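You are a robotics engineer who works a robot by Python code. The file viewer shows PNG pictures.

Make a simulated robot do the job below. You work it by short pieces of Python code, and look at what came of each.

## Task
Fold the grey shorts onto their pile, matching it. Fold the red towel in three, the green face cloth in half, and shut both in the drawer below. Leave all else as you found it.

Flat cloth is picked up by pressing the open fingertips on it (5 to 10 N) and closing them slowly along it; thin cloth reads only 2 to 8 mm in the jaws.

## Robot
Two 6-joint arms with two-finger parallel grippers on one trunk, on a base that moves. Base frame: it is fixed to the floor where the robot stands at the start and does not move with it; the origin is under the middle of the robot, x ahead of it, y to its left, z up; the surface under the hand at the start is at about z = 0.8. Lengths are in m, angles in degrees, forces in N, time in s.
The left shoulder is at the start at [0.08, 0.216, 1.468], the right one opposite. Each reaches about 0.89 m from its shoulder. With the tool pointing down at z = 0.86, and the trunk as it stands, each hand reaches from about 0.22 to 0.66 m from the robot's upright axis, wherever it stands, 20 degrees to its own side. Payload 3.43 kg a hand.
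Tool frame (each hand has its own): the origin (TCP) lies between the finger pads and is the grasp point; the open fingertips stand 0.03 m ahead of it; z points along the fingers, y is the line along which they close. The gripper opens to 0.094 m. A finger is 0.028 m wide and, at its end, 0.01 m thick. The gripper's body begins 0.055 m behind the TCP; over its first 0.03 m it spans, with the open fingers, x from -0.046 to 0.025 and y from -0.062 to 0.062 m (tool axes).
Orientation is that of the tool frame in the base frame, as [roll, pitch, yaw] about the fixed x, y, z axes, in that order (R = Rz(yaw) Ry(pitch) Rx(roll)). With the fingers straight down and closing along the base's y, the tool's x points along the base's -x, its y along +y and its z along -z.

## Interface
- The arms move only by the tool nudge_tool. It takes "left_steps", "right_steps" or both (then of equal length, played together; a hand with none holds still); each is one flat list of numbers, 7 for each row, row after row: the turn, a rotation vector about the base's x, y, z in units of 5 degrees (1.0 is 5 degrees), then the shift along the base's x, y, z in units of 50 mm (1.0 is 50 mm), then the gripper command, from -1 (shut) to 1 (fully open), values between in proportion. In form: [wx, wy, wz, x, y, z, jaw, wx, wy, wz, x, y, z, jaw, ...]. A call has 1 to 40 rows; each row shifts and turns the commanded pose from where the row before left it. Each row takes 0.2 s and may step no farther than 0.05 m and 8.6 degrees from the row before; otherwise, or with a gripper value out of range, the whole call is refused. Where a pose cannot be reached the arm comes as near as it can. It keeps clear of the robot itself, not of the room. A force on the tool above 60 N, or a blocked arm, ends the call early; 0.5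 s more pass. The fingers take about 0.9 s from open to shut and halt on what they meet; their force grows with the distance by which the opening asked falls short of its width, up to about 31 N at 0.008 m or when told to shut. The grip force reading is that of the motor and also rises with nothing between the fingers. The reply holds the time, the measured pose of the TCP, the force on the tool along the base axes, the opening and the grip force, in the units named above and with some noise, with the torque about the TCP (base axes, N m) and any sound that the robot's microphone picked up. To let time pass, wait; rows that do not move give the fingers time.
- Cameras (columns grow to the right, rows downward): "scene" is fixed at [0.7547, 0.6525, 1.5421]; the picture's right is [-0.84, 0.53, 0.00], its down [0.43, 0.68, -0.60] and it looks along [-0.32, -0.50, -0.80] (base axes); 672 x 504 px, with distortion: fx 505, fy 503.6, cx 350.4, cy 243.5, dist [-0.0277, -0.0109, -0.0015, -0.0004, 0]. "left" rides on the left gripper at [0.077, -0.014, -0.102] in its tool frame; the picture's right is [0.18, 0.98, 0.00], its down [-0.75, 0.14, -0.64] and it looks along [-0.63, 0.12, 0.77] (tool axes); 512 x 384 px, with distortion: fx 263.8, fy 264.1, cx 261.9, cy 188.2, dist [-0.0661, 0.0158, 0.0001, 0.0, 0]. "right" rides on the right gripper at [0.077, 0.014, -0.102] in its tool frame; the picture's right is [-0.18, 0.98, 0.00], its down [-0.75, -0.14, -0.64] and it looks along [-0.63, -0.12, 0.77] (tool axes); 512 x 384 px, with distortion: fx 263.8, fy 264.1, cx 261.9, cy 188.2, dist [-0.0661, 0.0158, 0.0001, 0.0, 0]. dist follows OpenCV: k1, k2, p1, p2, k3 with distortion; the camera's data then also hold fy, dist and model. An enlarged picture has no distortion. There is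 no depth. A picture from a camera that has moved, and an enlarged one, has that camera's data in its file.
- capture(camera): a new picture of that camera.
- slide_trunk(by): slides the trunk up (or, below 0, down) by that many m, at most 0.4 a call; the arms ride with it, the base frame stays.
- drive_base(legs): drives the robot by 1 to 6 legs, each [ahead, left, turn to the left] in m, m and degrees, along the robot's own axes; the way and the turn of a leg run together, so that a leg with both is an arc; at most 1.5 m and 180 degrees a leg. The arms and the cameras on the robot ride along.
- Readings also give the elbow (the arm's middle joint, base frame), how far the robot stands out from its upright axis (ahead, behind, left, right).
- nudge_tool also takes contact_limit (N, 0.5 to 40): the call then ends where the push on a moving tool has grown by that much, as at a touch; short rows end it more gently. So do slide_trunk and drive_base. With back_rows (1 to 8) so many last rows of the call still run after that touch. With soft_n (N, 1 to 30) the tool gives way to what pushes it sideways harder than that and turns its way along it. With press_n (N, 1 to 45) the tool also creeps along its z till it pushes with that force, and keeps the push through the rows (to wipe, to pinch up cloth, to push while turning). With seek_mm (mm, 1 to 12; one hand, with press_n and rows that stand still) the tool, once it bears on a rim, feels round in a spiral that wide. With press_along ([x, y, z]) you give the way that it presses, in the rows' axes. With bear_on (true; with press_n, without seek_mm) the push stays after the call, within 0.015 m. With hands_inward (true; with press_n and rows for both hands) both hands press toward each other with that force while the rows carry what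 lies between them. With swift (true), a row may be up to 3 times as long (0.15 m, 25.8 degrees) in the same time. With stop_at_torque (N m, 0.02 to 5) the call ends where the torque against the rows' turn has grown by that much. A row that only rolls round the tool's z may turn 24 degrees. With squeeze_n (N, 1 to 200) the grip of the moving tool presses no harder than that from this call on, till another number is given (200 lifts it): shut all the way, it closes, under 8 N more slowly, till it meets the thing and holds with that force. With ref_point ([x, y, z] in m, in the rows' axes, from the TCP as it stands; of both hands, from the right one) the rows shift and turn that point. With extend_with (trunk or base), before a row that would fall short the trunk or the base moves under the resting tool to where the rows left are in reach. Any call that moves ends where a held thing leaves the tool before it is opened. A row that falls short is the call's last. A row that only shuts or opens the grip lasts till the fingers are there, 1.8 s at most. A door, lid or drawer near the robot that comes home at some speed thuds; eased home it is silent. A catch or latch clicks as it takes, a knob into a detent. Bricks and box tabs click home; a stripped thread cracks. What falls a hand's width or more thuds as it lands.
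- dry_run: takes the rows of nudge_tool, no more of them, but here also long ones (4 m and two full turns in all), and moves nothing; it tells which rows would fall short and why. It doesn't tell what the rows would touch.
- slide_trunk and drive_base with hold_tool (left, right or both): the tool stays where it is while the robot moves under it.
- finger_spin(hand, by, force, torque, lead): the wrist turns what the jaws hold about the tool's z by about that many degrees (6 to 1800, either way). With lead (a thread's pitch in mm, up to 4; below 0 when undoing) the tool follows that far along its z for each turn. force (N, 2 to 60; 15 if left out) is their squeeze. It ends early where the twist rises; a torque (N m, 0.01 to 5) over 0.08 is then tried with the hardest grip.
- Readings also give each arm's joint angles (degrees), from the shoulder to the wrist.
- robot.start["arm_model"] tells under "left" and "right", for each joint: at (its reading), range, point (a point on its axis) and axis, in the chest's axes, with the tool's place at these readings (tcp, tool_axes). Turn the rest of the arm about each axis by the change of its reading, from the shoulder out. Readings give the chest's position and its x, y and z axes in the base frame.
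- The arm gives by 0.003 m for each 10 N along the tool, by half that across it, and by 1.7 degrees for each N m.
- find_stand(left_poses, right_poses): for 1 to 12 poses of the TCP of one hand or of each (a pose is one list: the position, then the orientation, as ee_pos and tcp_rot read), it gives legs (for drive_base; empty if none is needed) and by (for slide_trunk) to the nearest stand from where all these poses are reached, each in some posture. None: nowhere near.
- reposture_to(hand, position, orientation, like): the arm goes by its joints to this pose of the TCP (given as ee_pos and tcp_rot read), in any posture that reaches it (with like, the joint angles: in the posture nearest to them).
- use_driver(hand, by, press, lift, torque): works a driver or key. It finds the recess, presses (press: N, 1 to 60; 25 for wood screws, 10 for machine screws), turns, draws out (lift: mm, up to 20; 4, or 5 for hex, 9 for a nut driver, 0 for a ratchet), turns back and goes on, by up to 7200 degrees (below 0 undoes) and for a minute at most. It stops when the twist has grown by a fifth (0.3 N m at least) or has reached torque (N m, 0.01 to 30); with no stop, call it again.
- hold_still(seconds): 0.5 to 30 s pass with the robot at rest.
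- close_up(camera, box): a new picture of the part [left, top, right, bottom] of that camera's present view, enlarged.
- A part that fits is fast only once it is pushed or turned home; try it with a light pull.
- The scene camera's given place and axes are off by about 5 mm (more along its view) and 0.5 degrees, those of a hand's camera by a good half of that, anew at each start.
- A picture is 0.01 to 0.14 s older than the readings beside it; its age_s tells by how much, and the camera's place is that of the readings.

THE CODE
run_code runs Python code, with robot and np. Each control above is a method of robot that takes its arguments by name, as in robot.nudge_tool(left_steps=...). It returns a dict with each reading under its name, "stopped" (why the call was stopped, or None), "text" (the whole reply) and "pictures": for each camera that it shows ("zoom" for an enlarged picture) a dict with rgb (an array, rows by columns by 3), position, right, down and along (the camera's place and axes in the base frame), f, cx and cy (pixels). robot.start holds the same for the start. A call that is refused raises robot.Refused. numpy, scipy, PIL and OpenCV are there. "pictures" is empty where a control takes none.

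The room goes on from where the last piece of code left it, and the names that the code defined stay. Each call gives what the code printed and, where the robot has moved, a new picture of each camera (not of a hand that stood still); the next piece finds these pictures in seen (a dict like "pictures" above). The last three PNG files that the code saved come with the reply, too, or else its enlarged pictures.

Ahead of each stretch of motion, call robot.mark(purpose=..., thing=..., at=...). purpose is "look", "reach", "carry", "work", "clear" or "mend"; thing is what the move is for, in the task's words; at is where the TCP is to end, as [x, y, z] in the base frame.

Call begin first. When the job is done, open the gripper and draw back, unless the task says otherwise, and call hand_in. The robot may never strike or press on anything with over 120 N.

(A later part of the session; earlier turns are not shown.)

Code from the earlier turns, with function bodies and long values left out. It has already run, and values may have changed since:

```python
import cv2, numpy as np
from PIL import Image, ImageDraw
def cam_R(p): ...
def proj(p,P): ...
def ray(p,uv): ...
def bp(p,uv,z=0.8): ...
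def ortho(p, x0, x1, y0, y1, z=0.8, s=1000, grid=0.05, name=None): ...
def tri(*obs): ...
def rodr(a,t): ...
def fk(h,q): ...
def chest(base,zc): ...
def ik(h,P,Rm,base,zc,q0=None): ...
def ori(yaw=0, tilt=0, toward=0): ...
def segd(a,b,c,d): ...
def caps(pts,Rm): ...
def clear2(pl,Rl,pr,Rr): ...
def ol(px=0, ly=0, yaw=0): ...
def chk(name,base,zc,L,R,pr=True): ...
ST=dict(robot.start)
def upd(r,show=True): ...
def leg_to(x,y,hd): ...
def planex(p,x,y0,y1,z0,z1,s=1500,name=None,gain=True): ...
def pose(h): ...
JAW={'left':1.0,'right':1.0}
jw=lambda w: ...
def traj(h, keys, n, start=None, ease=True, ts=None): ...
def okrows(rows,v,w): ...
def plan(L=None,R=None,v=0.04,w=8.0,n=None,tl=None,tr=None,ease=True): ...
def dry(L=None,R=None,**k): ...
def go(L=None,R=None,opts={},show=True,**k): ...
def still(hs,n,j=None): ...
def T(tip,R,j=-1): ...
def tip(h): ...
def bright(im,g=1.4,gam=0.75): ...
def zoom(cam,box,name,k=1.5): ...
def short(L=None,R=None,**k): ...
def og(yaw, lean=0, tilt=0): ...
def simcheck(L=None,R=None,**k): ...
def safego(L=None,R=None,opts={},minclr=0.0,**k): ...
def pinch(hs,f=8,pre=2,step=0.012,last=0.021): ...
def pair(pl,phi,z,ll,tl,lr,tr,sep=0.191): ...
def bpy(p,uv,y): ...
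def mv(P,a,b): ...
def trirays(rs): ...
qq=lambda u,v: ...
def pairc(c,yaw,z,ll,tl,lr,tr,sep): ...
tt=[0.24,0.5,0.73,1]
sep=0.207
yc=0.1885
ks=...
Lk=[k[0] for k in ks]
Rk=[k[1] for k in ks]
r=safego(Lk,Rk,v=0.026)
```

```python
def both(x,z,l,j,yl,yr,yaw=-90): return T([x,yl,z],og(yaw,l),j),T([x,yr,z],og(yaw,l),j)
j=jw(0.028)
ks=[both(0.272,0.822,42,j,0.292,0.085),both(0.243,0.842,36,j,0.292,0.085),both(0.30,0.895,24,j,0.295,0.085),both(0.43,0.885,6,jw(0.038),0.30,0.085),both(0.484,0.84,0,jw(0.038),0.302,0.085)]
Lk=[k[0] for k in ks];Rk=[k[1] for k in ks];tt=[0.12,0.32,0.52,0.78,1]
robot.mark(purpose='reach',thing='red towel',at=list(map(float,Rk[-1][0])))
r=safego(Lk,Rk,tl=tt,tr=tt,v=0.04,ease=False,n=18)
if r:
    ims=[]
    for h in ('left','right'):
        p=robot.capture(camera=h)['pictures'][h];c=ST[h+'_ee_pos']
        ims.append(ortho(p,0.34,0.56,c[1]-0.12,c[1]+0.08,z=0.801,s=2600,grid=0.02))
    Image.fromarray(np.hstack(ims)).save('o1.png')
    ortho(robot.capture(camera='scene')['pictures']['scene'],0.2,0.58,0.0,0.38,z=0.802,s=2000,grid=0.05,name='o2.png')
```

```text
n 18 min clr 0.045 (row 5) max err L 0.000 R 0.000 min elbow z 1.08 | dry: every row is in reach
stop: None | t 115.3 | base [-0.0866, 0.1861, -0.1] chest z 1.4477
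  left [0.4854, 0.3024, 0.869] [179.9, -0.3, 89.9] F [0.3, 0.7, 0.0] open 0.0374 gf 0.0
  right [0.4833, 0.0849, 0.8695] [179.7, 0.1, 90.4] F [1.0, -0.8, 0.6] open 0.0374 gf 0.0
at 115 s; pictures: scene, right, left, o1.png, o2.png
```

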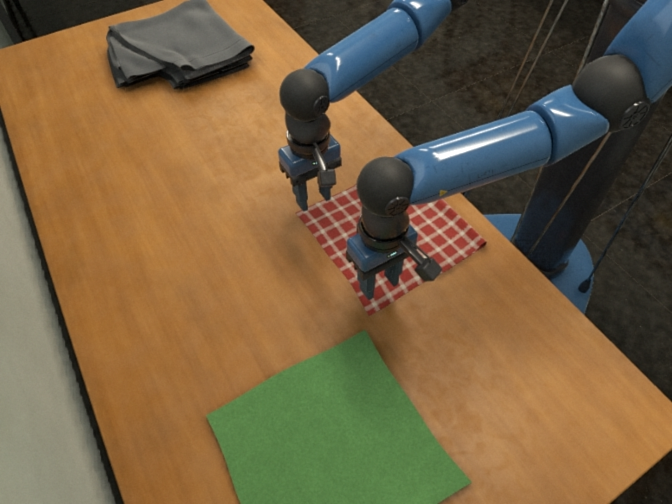

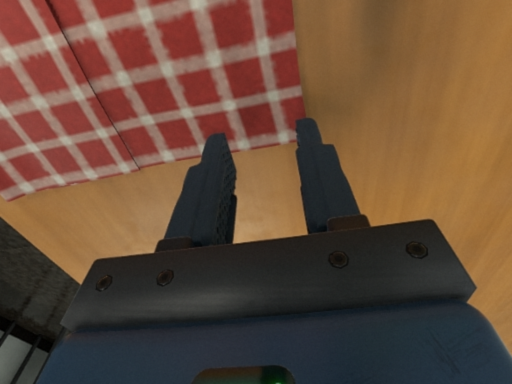

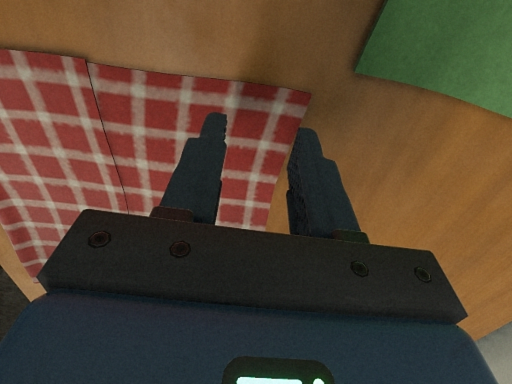

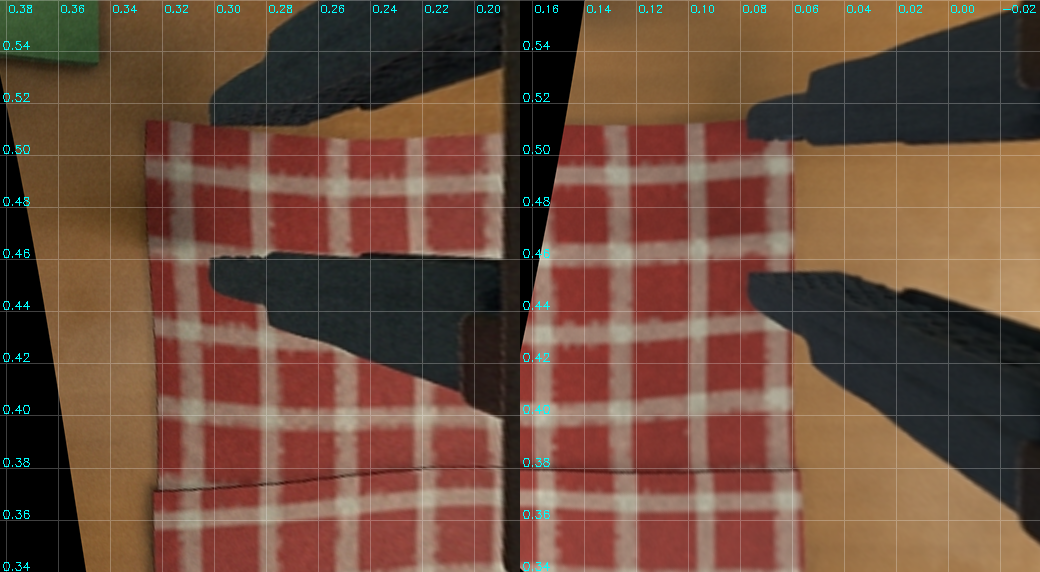

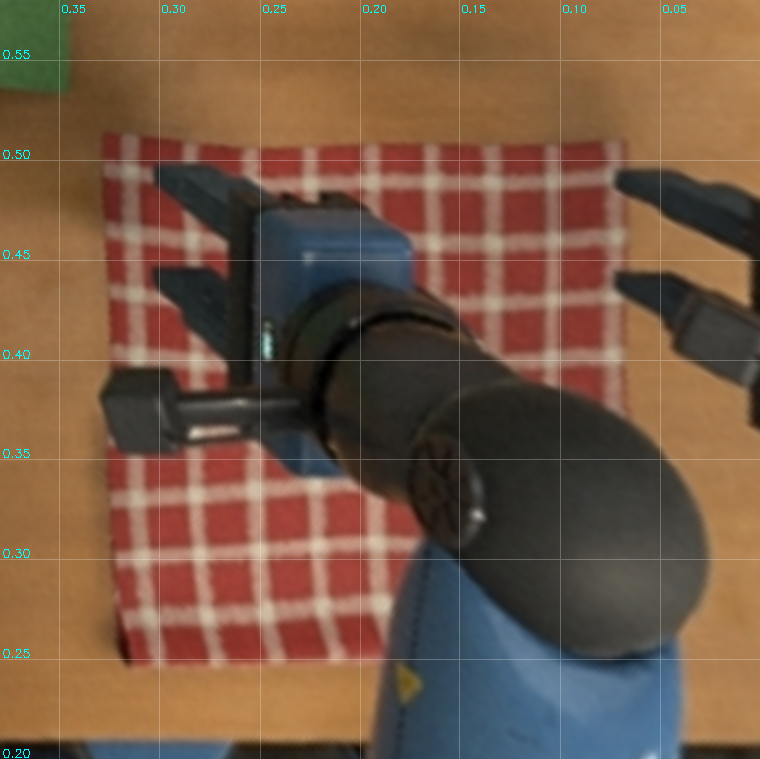

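```python
j=jw(0.038)
robot.mark(purpose='reach',thing='red towel',at=[0.483,0.083,0.831])
a,b=both(0.483,0.804,0,j,0.303,0.083);go([a],[b],n=3)
robot.mark(purpose='work',thing='red towel',at=[0.483,0.083,0.831])
r=pinch(['left','right'],f=7,pre=5,step=0.008)
print(tip('left'),tip('right'))
zoom('left',[170,50,350,185],'z1.png')
ims=[]
for h in ('left','right'):
    p=robot.capture(camera=h)['pictures'][h];c=ST[h+'_ee_pos']
    ims.append(ortho(p,0.24,0.56,c[1]-0.12,c[1]+0.08,z=0.802,s=2200,grid=0.02))
Image.fromarray(np.hstack(ims)).save('o1.png')
```

```text
stop: None | t 116.5 | base [-0.0866, 0.1861, -0.1] chest z 1.4477
  left [0.4821, 0.3031, 0.8342] [-179.7, 0.1, 89.9] F [-0.4, -1.7, 1.2] open 0.0374 gf 0.1
  right [0.4835, 0.0834, 0.8338] [-179.8, -0.2, 89.8] F [-0.6, -1.0, 1.0] open 0.0374 gf 0.0
stop: None | t 124.1 | base [-0.0866, 0.1861, -0.1] chest z 1.4477
  left [0.4819, 0.3021, 0.8313] [180.0, -0.1, 89.9] F [0.1, -0.9, 6.5] open 0.0026 gf 9.3
  right [0.4835, 0.084, 0.8314] [179.9, 0.1, 89.8] F [-0.1, 1.2, 7.0] open 0.0029 gf 6.5
[0.48190009 0.30215236 0.80130005] [0.48355218 0.08394746 0.80140009]
at 124 s; pictures: scene, right, left, z1.png, o1.png
```

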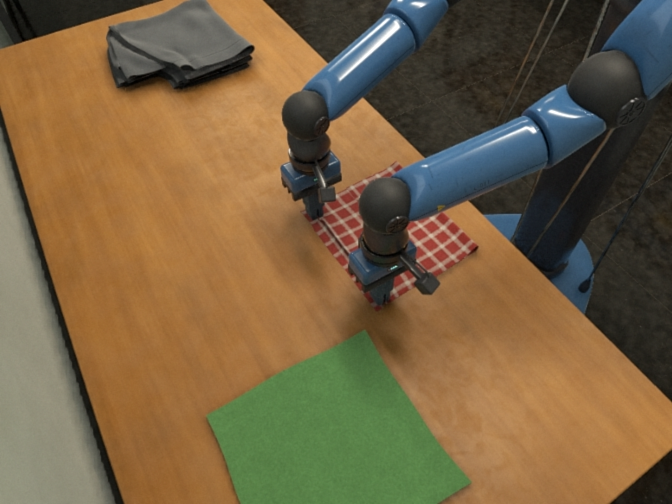

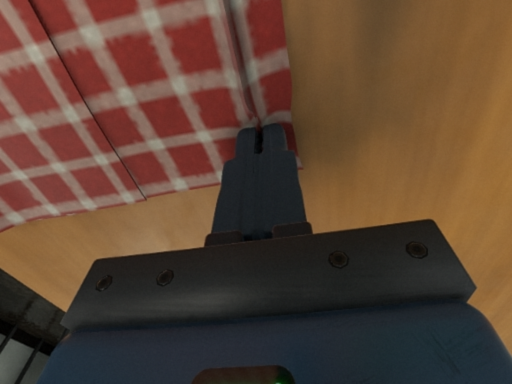

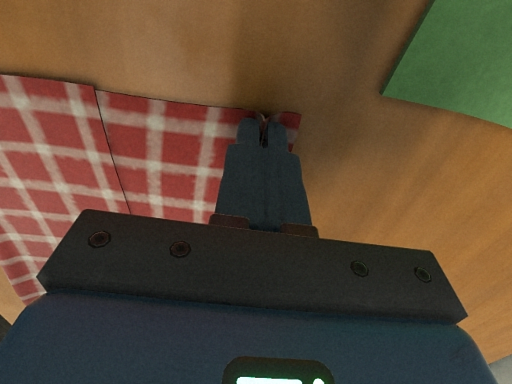

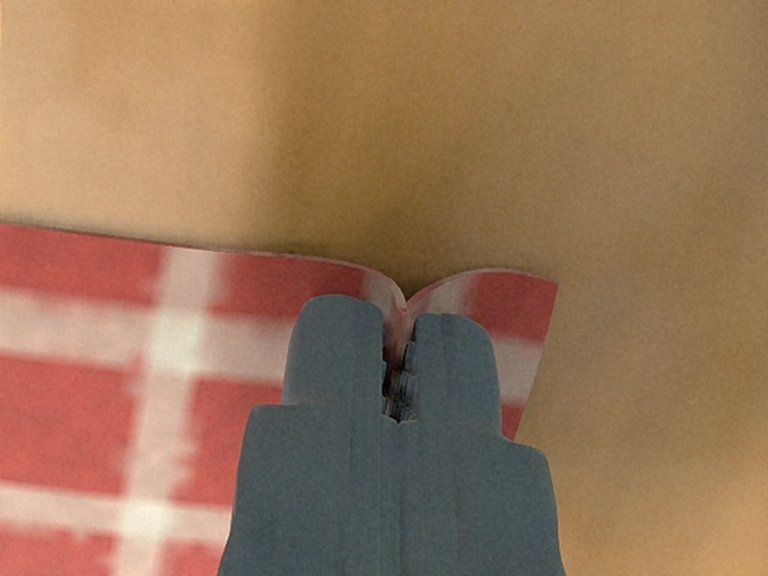

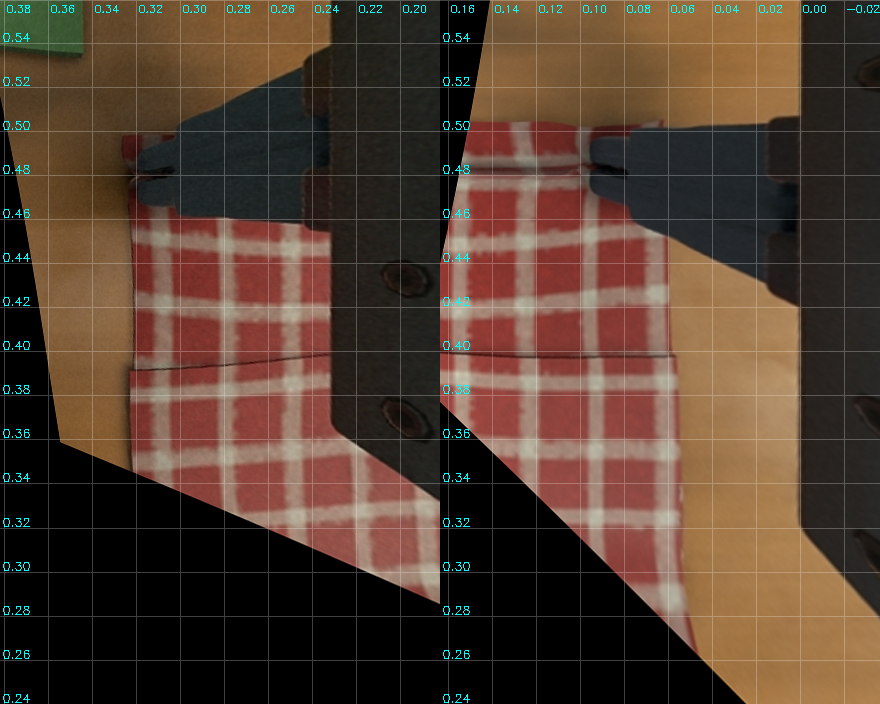

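```python
ks=[both(x,z,l,-1,0.302,0.084) for x,z,l in [(0.464,0.842,8),(0.412,0.870,24),(0.360,0.853,40),(0.326,0.818,50)]]
Lk=[k[0] for k in ks];Rk=[k[1] for k in ks]
robot.mark(purpose='work',thing='red towel',at=list(map(float,Rk[-1][0])))
r=safego(Lk,Rk,v=0.02)
if r:
    Zs=zoom('scene',[280,130,520,310],'z1.png')
    ortho(Zs,0.2,0.5,0.0,0.38,z=0.804,s=2200,grid=0.05,name='o1.png')
```

```text
n 15 min clr 0.056 (row 1) max err L 0.000 R 0.000 min elbow z 1.08 | dry: every row is in reach
stop: None | t 127.6 | base [-0.0866, 0.1861, -0.1] chest z 1.4477
  left [0.3027, 0.3024, 0.8334] [129.9, 0.5, 89.9] F [1.8, -2.7, 1.7] open 0.0026 gf 9.6
  right [0.303, 0.0832, 0.8322] [130.4, -0.1, 90.0] F [2.6, -4.1, -1.2] open 0.0026 gf 5.7
at 128 s; pictures: scene, right, left, z1.png, o1.png
```

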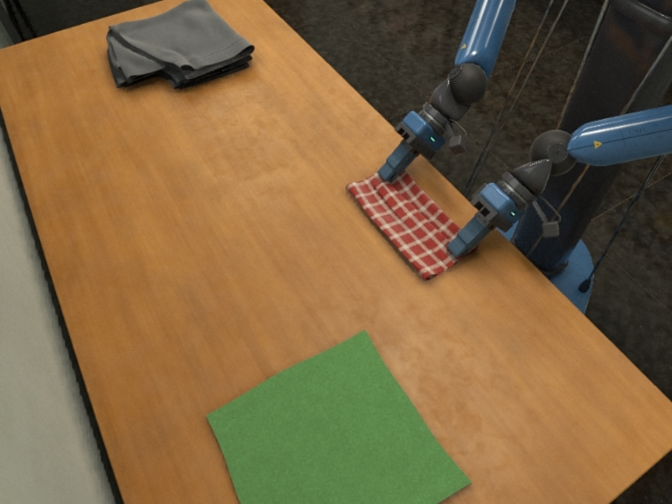

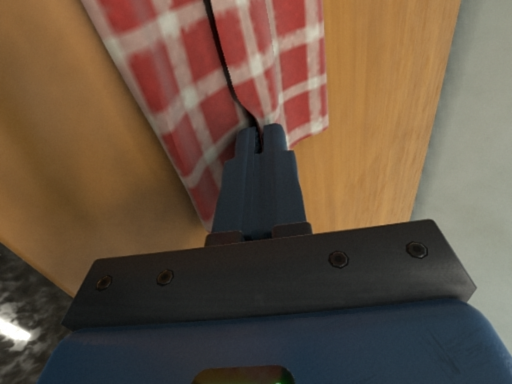

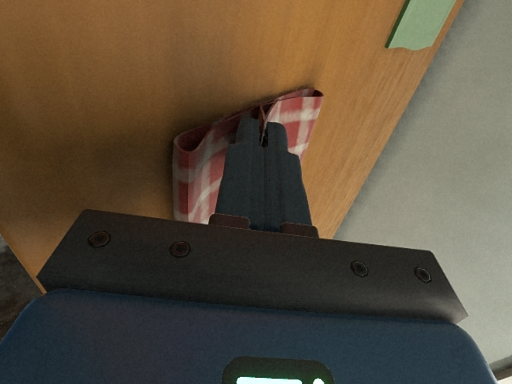

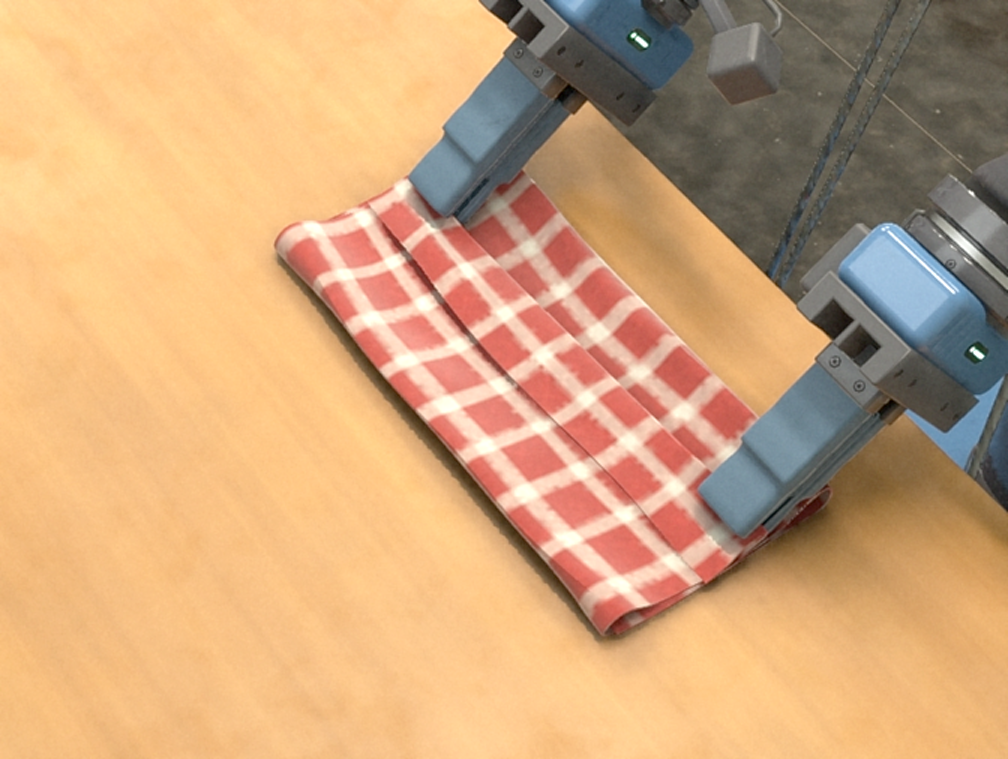

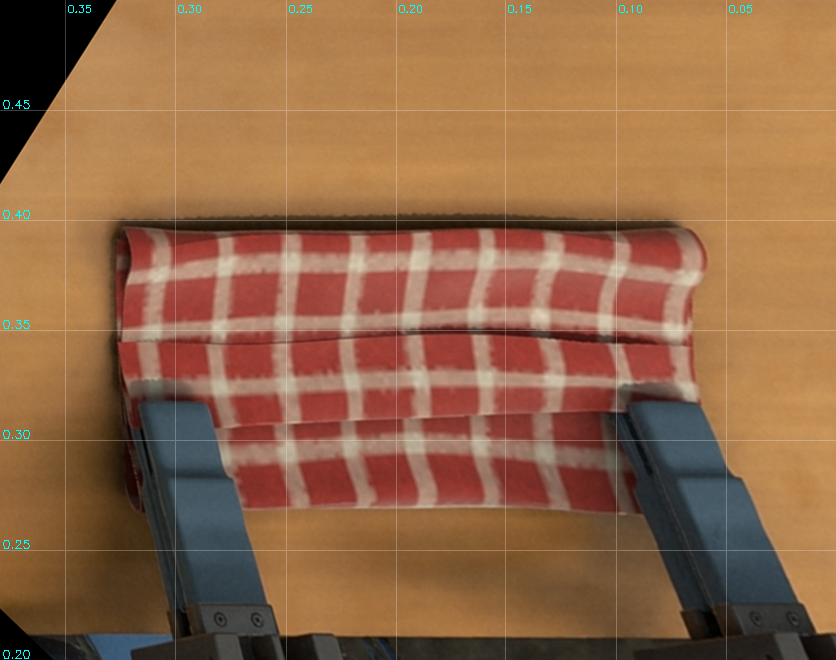

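```python
j=jw(0.034)
ks=[both(0.323,0.827,50,j,0.302,0.084),both(0.282,0.842,44,j,0.302,0.084),both(0.275,0.885,32,jw(0.05),0.302,0.084)]
Lk=[k[0] for k in ks];Rk=[k[1] for k in ks];tt=[0.25,0.65,1]
robot.mark(purpose='clear',thing='red towel',at=list(map(float,Rk[-1][0])))
r=safego(Lk,Rk,tl=tt,tr=tt,n=8,ease=False)
if r:
    Zs=zoom('scene',[280,130,520,310],'z1.png')
    ortho(Zs,0.2,0.5,0.0,0.38,z=0.806,s=2200,grid=0.05,name='o1.png')
```

```text
n 8 min clr 0.056 (row 8) max err L 0.000 R 0.000 min elbow z 1.10 | dry: every row is in reach
stop: None | t 129.7 | base [-0.0866, 0.1861, -0.1] chest z 1.4476
  left [0.259, 0.3026, 0.9104] [148.0, -0.2, 89.7] F [1.0, -1.6, -1.9] open 0.0497 gf 0.2
  right [0.2586, 0.0835, 0.9108] [147.6, 0.0, 90.3] F [2.6, -2.1, -3.1] open 0.0497 gf 0.0
at 130 s; pictures: scene, right, left, z1.png, o1.png
```

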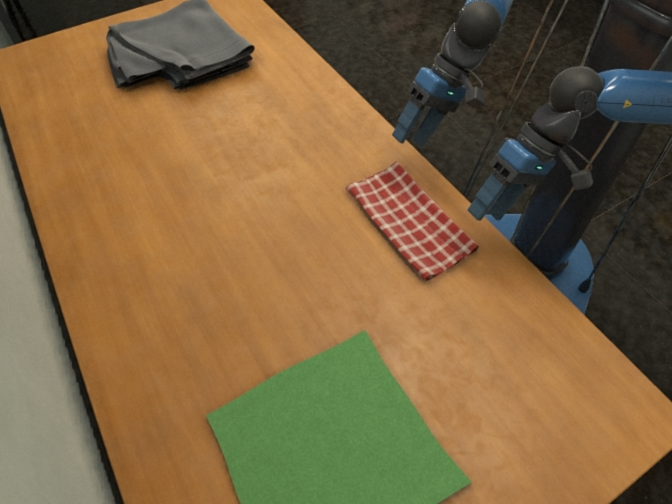

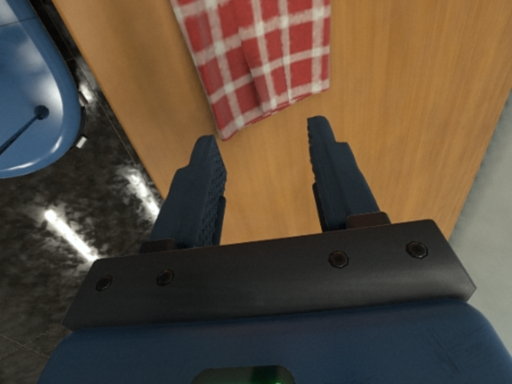

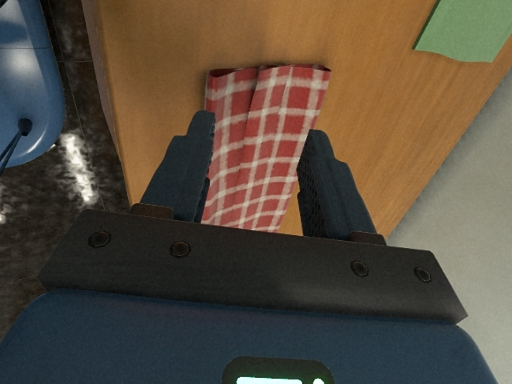

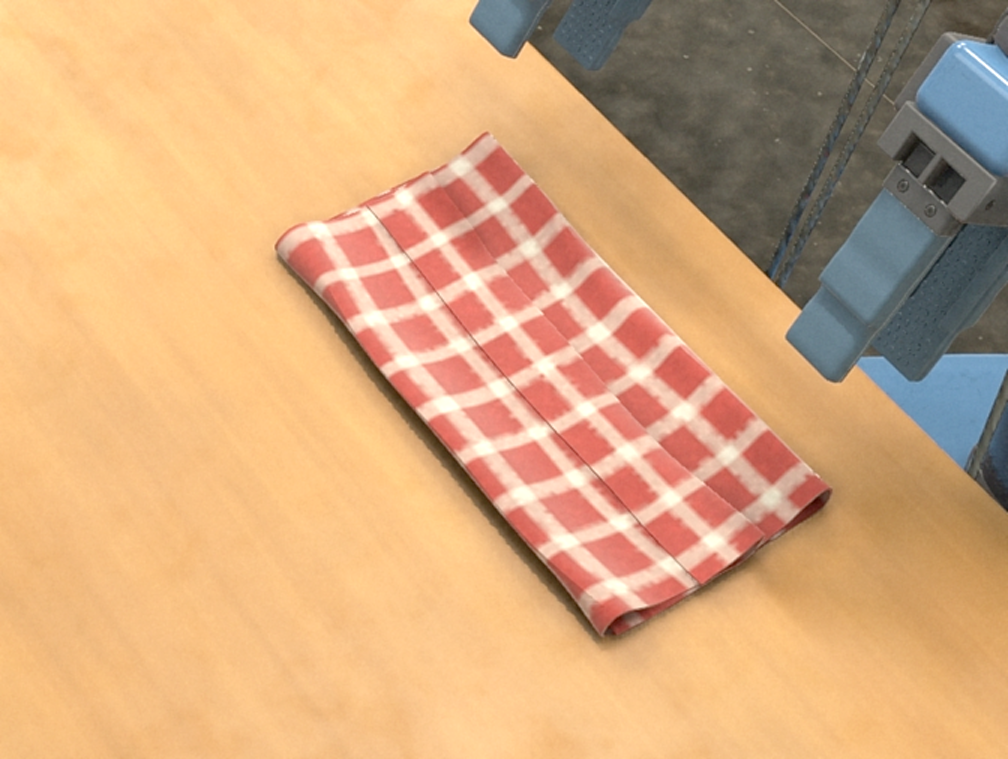

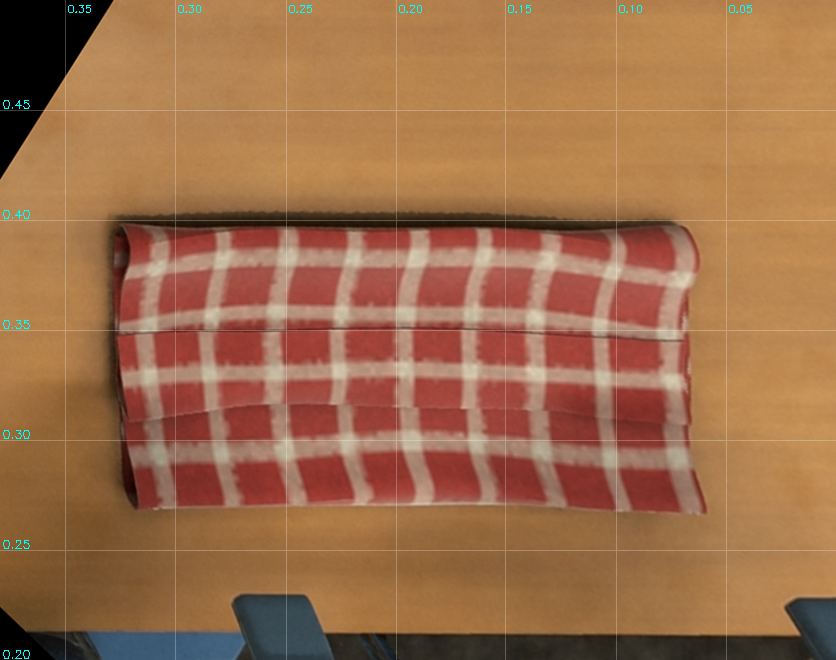

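```python
j=jw(0.014)
ks=[both(0.325,0.87,10,j,0.293,0.095),both(0.350,0.832,-3,j,0.290,0.097)]
Lk=[k[0] for k in ks];Rk=[k[1] for k in ks]
robot.mark(purpose='mend',thing='red towel',at=list(map(float,Rk[-1][0])))
r=safego(Lk,Rk)
if r:
    ims=[]
    for h in ('left','right'):
        p=robot.close_up(camera=h,box=[110,0,410,225])['pictures']['zoom'];c=ST[h+'_ee_pos']
        ims.append(ortho(p,0.26,0.42,c[1]-0.06,c[1]+0.08,z=0.805,s=4000,grid=0.02))
    Image.fromarray(bright(np.hstack(ims))).save('o1.png');print(tip('left'),tip('right'))
```

```text
n 7 min clr 0.031 (row 7) max err L 0.000 R 0.000 min elbow z 1.08 | dry: every row is in reach
stop: None | t 131.6 | base [-0.0866, 0.1861, -0.1] chest z 1.4477
  left [0.3519, 0.2898, 0.8625] [-176.9, -0.1, 90.0] F [0.8, 0.2, 0.9] open 0.0144 gf 0.0
  right [0.3515, 0.0975, 0.8624] [-177.0, -0.2, 90.1] F [0.2, -0.7, 1.6] open 0.0137 gf 0.1
[0.35027764 0.28985228 0.83254395] [0.34992974 0.09760184 0.8324413 ]
at 132 s; pictures: scene, right, left, o1.png
```

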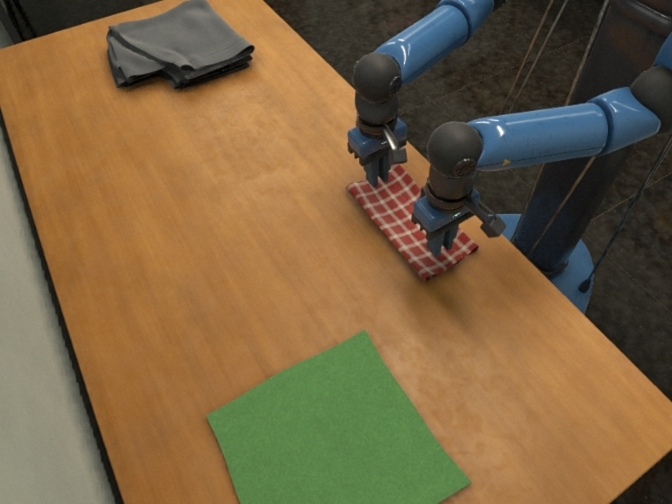

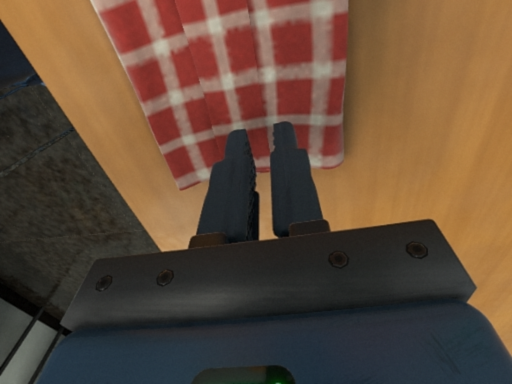

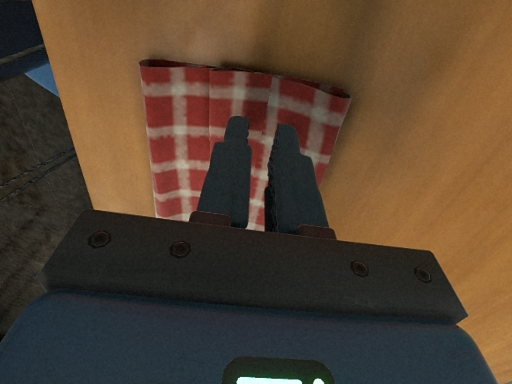

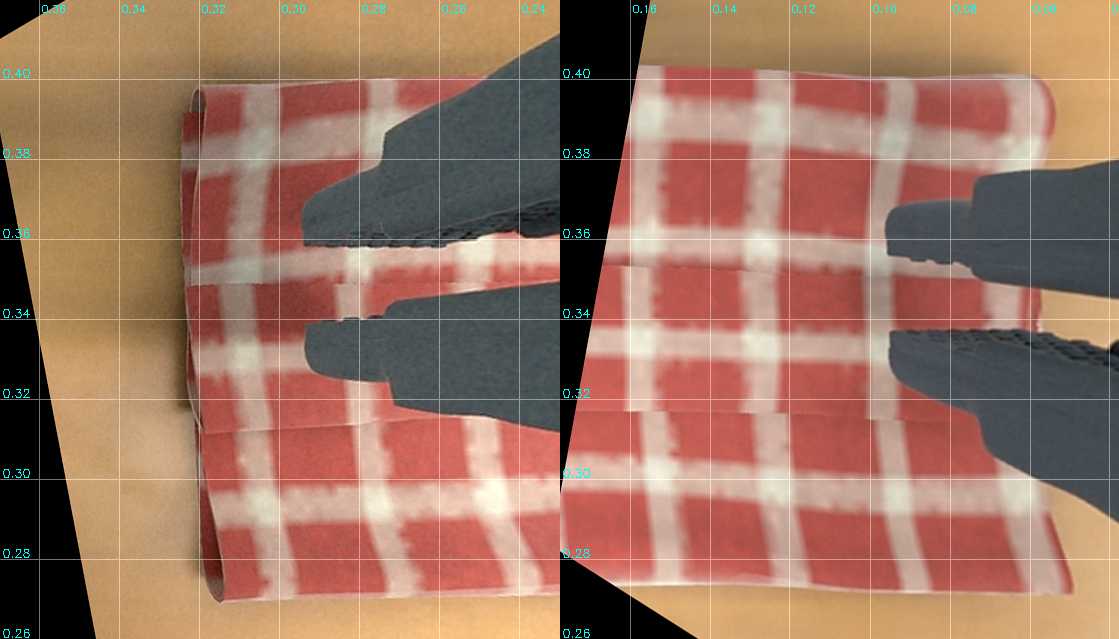

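```python
robot.mark(purpose='mend',thing='red towel',at=[0.324,0.097,0.835])
go([T([0.3545,0.290,0.808],og(-90,-3),j)],[T([0.3565,0.097,0.808],og(-90,-3),j)],n=3)
upd(robot.nudge_tool(**still(['left','right'],4),press_n=6,press_along=[0,0,-1]))
print(tip('left'),tip('right'))
def spread(w0,w1,n,l0,l1):
    K={}
    for h in ('left','right'):
        t=tip(h);ks=[]
        for w in np.linspace(w0,w1,n+1)[1:]:
            l=l1+(l0-l1)*((w0+0.01)/(w+0.01)-(w0+0.01)/(w1+0.01))/(1-(w0+0.01)/(w1+0.01))
            ks.append(T([t[0]-(w-w0)/2,t[1],t[2]],og(-90,l),jw(w)))
        K[h]=ks
    tt=list(np.arange(1,n+1)/n)
    return go(K['left'],K['right'],n=n,tl=tt,tr=tt,ease=False,opts=dict(press_n=6,press_along=[0,0,-1]))
r=spread(0.014,0.054,8,-3,-1.2)
print(tip('left'),tip('right'))
Zs=zoom('scene',[280,130,520,310],'z1.png')
zoom('left',[110,0,410,225],'z2.png');zoom('right',[110,0,410,225],'z3.png');
```

```text
stop: None | t 133.3 | base [-0.0866, 0.1861, -0.1] chest z 1.4477
  left [0.3549, 0.2902, 0.8375] [-176.9, -0.1, 90.0] F [0.6, 0.3, 1.4] open 0.0144 gf 0.1
  right [0.3588, 0.0974, 0.8381] [-176.8, 0.3, 90.1] F [0.1, 0.0, 1.9] open 0.0137 gf 0.0
stop: None | t 134.6 | base [-0.0866, 0.1861, -0.1] chest z 1.4477
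  left [0.3551, 0.2901, 0.8344] [-177.0, -0.2, 90.0] F [0.7, 0.6, 3.4] open 0.0144 gf 0.1
  right [0.3589, 0.0974, 0.8344] [-176.8, 0.3, 90.1] F [0.9, -0.6, 3.2] open 0.0137 gf 0.1
[0.35352992 0.29020458 0.8044413 ] [0.35722563 0.09724024 0.80444719]
stop: None | t 136.6 | base [-0.0866, 0.1861, -0.1] chest z 1.4477
  left [0.3344, 0.2901, 0.8343] [-178.7, 0.0, 90.0] F [0.8, 0.3, 2.1] open 0.0535 gf 0.2
  right [0.338, 0.0971, 0.8334] [-179.1, 0.1, 89.7] F [3.2, -1.7, 5.5] open 0.0535 gf 0.1
[0.33371938 0.2901     0.80430772] [0.33752851 0.09705011 0.80340375]
at 137 s; pictures: scene, right, left, z1.png, z2.png, z3.png
```

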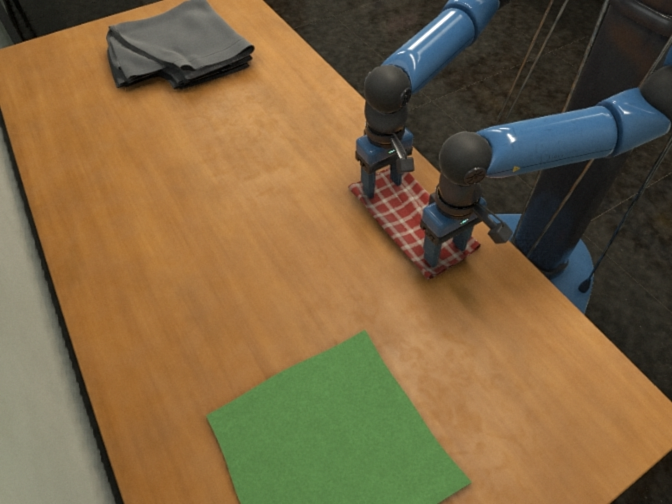

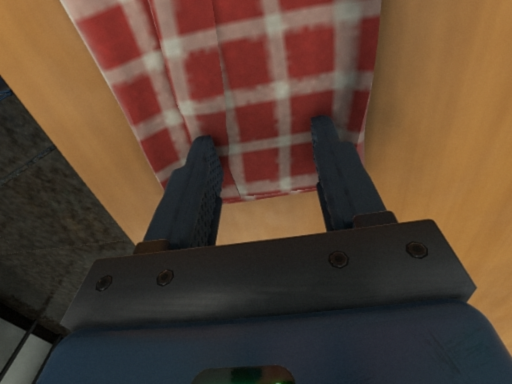

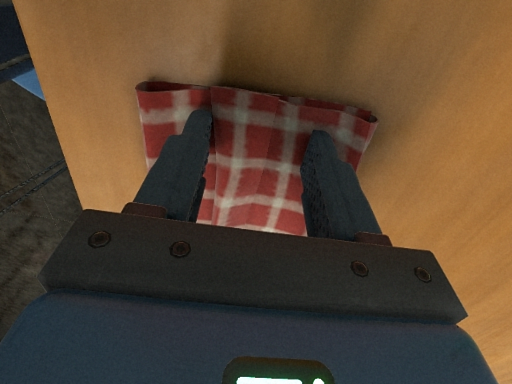

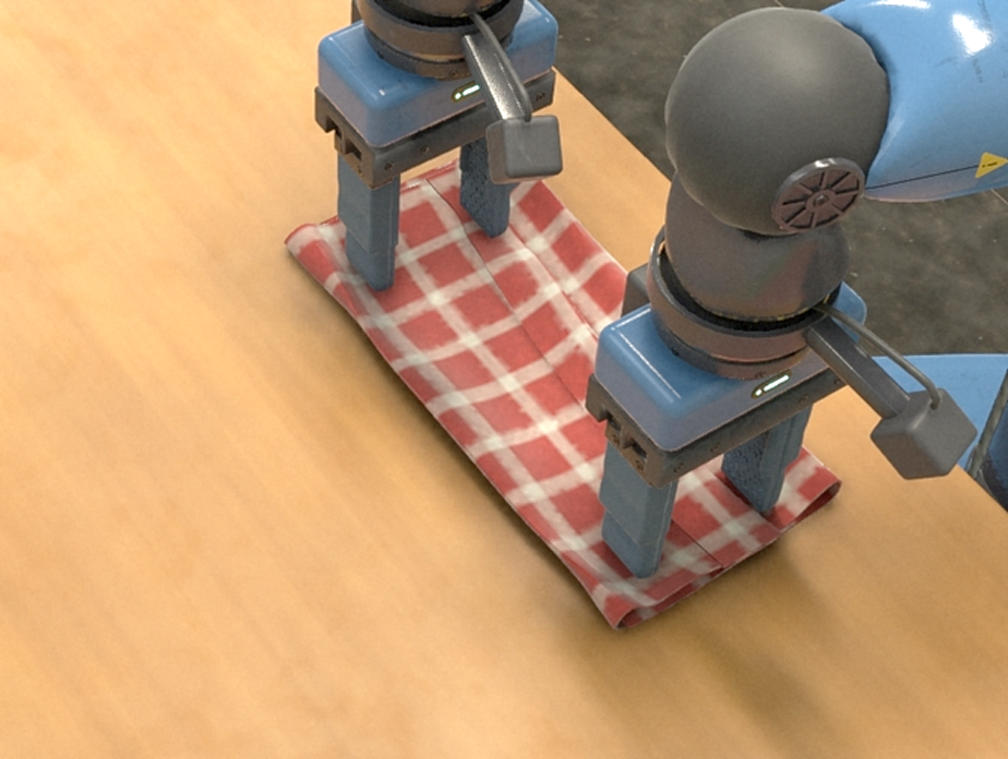

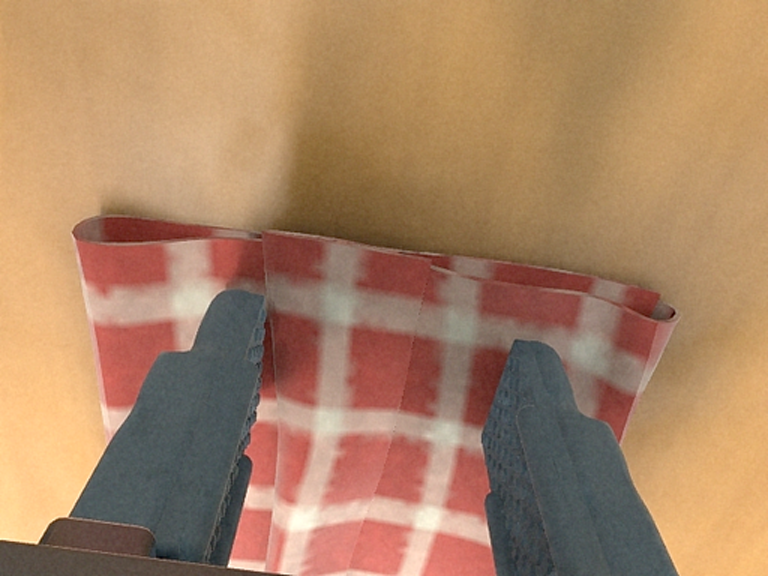

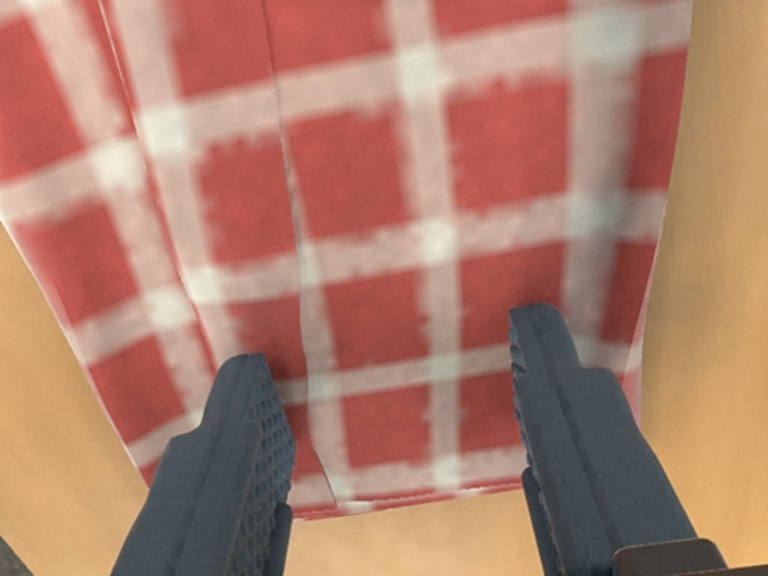

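```python
def hview(x0,x1,z,name='o1.png',dy=(-0.06,0.08),s=4000,box=[110,0,410,225]):
    ims=[]
    for h in ('left','right'):
        p=robot.close_up(camera=h,box=box)['pictures']['zoom'];c=ST[h+'_ee_pos']
        im=ortho(p,x0,x1,c[1]+dy[0],c[1]+dy[1],z=z,s=s,grid=0.02);ims.append(im[:,:int((dy[1]-dy[0])*s)-2])
    Image.fromarray(bright(np.hstack(ims))).save(name)
hview(0.25,0.42,0.805)
ortho(Zs,0.2,0.5,0.0,0.38,z=0.806,s=2600,grid=0.05,name='o2.png');
```

```text
at 137 s; pictures: o1.png, o2.png
```

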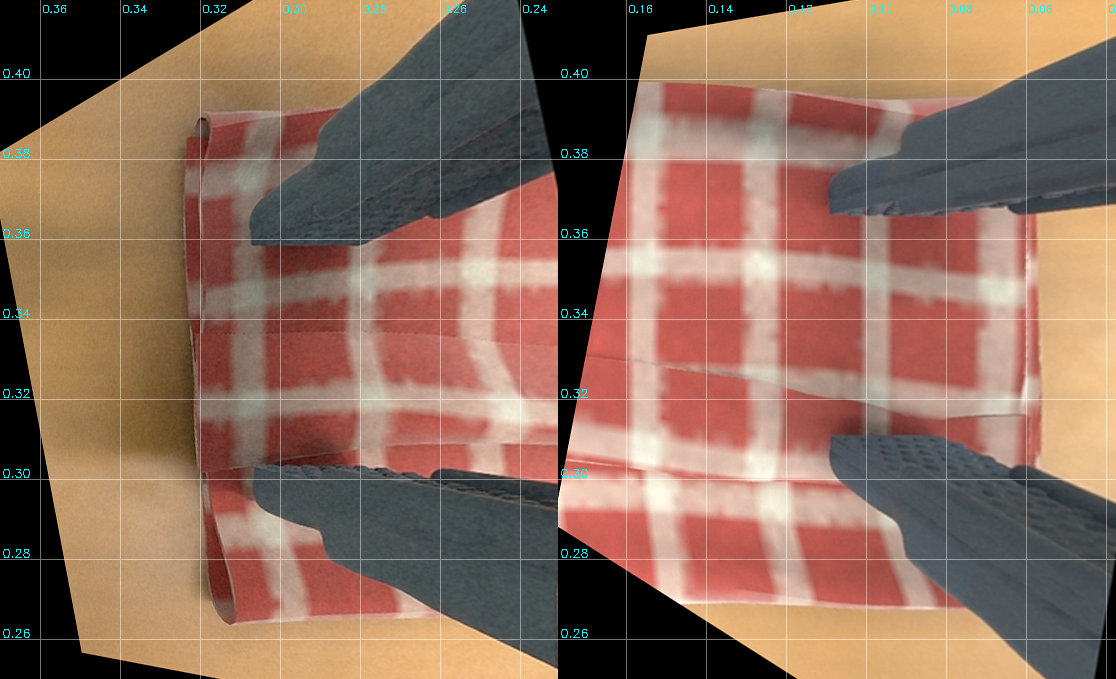

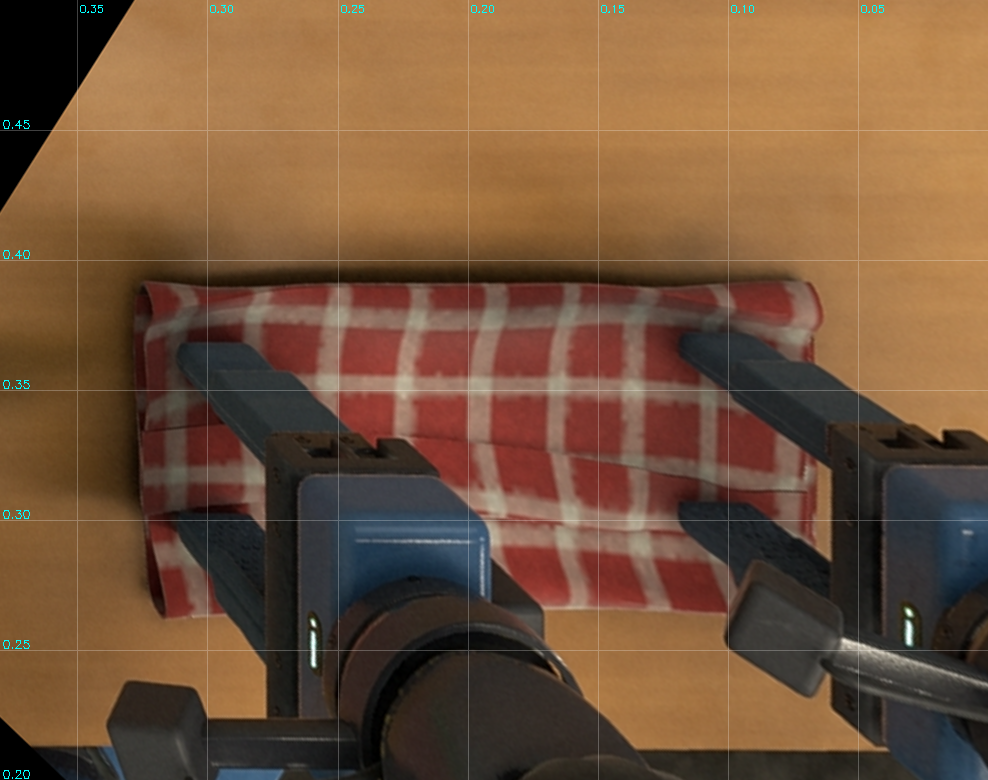

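```python
robot.mark(purpose='mend',thing='red towel',at=[0.33,0.288,0.834])
j=jw(0.02)
go([T([0.336,0.289,0.818],og(-90,-1.2),JAW['left']),T([0.345,0.288,0.819],og(-90,-1.2),j),T([0.345,0.288,0.806],og(-90,-1.2),j)],None,n=7,tl=[0.25,0.7,1],ease=False)
upd(robot.nudge_tool(**still(['left'],6),press_n=8,press_along=[0,0,-1]));print(tip('left'))
def spread(W,n,f=8):
    K={'left':None,'right':None}
    for h,(w0,w1,l0,l1) in W.items():
        t=tip(h);K[h]=[T([t[0]-(w-w0)/2,t[1],t[2]-0.0015],og(-90,l),jw(w)) for w,l in zip(np.linspace(w0,w1,n+1)[1:],np.linspace(l0,l1,n+1)[1:])]
        K[h]=[(np.array([k[0][0],k[0][1],pose(h)[0][2]]),k[1],k[2]) for k in K[h]]
    tt=list(np.arange(1,n+1)/n)
    return go(K['left'],K['right'],n=n,tl=tt,tr=tt,ease=False,opts=dict(press_n=f,press_along=[0,0,-1]))
r=spread({'left':(0.02,0.045,-1.2,-0.6)},5);print(tip('left'))
hview(0.25,0.42,0.805)
```

```text
stop: None | t 138.4 | base [-0.0866, 0.1861, -0.1] chest z 1.4477
  left [0.346, 0.2887, 0.8354] [-178.7, 0.1, 90.0] F [-0.6, 0.0, 1.4] open 0.0197 gf 0.1
  right [0.3381, 0.097, 0.8334] [-179.1, 0.1, 89.6] F [3.1, -1.7, 5.7] open 0.0535 gf 0.1
stop: None | t 139.7 | base [-0.0866, 0.1861, -0.1] chest z 1.4478
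  left [0.346, 0.2887, 0.8335] [-178.7, 0.0, 90.0] F [-1.1, 0.1, 8.4] open 0.0197 gf 0.1
  right [0.3374, 0.097, 0.8334] [-179.1, 0.1, 89.6] F [3.1, -1.7, 5.6] open 0.0535 gf 0.0
[0.34531938 0.2887     0.80350772]
stop: None | t 141.1 | base [-0.0866, 0.1861, -0.1] chest z 1.4478
  left [0.3345, 0.2878, 0.8336] [-179.7, 0.0, 90.0] F [4.2, 0.5, 9.3] open 0.0437 gf 0.1
  right [0.3374, 0.097, 0.8334] [-179.1, 0.0, 89.7] F [2.9, -1.5, 5.5] open 0.0535 gf 0.0
[0.33434292 0.2878     0.80360041]
at 141 s; pictures: scene, left, o1.png
```

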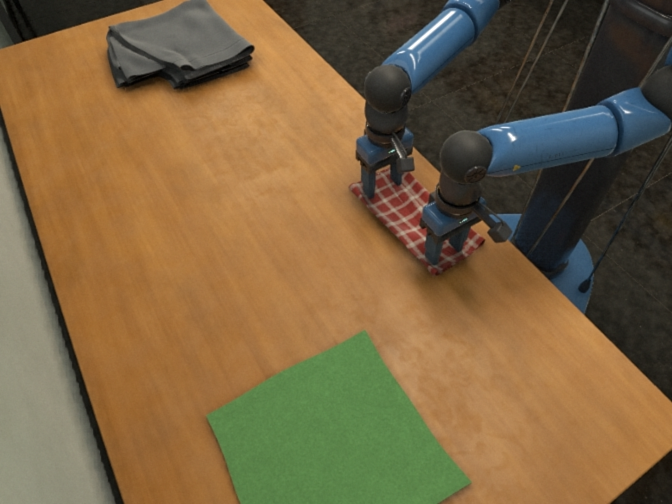

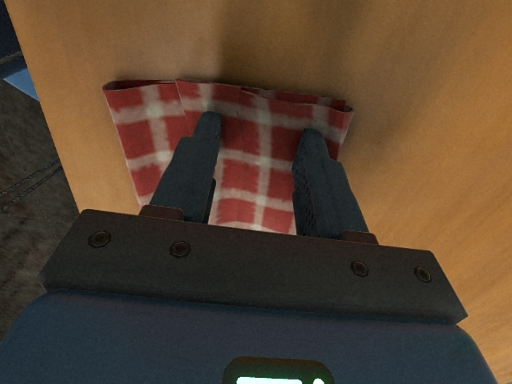

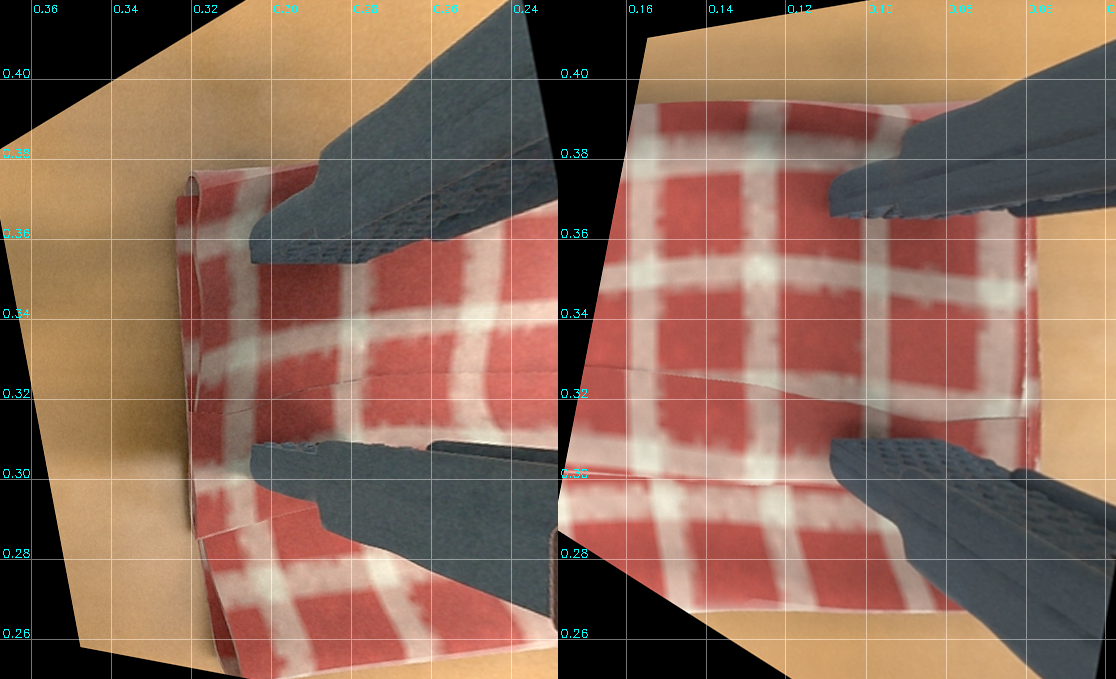

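```python
robot.mark(purpose='mend',thing='red towel',at=[0.324,0.288,0.834])
def spread2(W,n,f=8):
    K={'left':None,'right':None}
    for h,(w0,w1,dz) in W.items():
        t=tip(h);z=pose(h)[0][2];ks=[]
        for w in [w0]+list(np.linspace(w0,w1,n+1)[1:]):
            k=T([t[0]-(w-w0)/2,t[1],t[2]],og(-90,-np.degrees(dz/(w+0.01))),jw(w));ks.append((np.array([k[0][0],k[0][1],z]),k[1],k[2]))
        K[h]=ks
    tt=list(np.arange(1,n+2)/(n+1))
    return go(K['left'],K['right'],n=n+1,tl=tt,tr=tt,ease=False,opts=dict(press_n=f,press_along=[0,0,-1]))
r=spread2({'left':(0.045,0.068,0.0013),'right':(0.054,0.074,0.0011)},5);print(tip('left'),tip('right'))
hview(0.23,0.42,0.805)
Zs=zoom('scene',[280,130,520,310],'z1.png')
```

```text
stop: None | t 142.8 | base [-0.0865, 0.1861, -0.1] chest z 1.4477
  left [0.323, 0.2881, 0.8331] [-179.7, 0.4, 90.0] F [3.4, -0.3, 7.8] open 0.0677 gf 1.2
  right [0.3286, 0.0971, 0.8328] [-179.6, -0.1, 90.0] F [2.2, 0.4, 7.2] open 0.0744 gf 0.1
[0.32284292 0.28789057 0.80310114] [0.32839056 0.09715236 0.80280078]
at 143 s; pictures: scene, right, left, o1.png, z1.png
```

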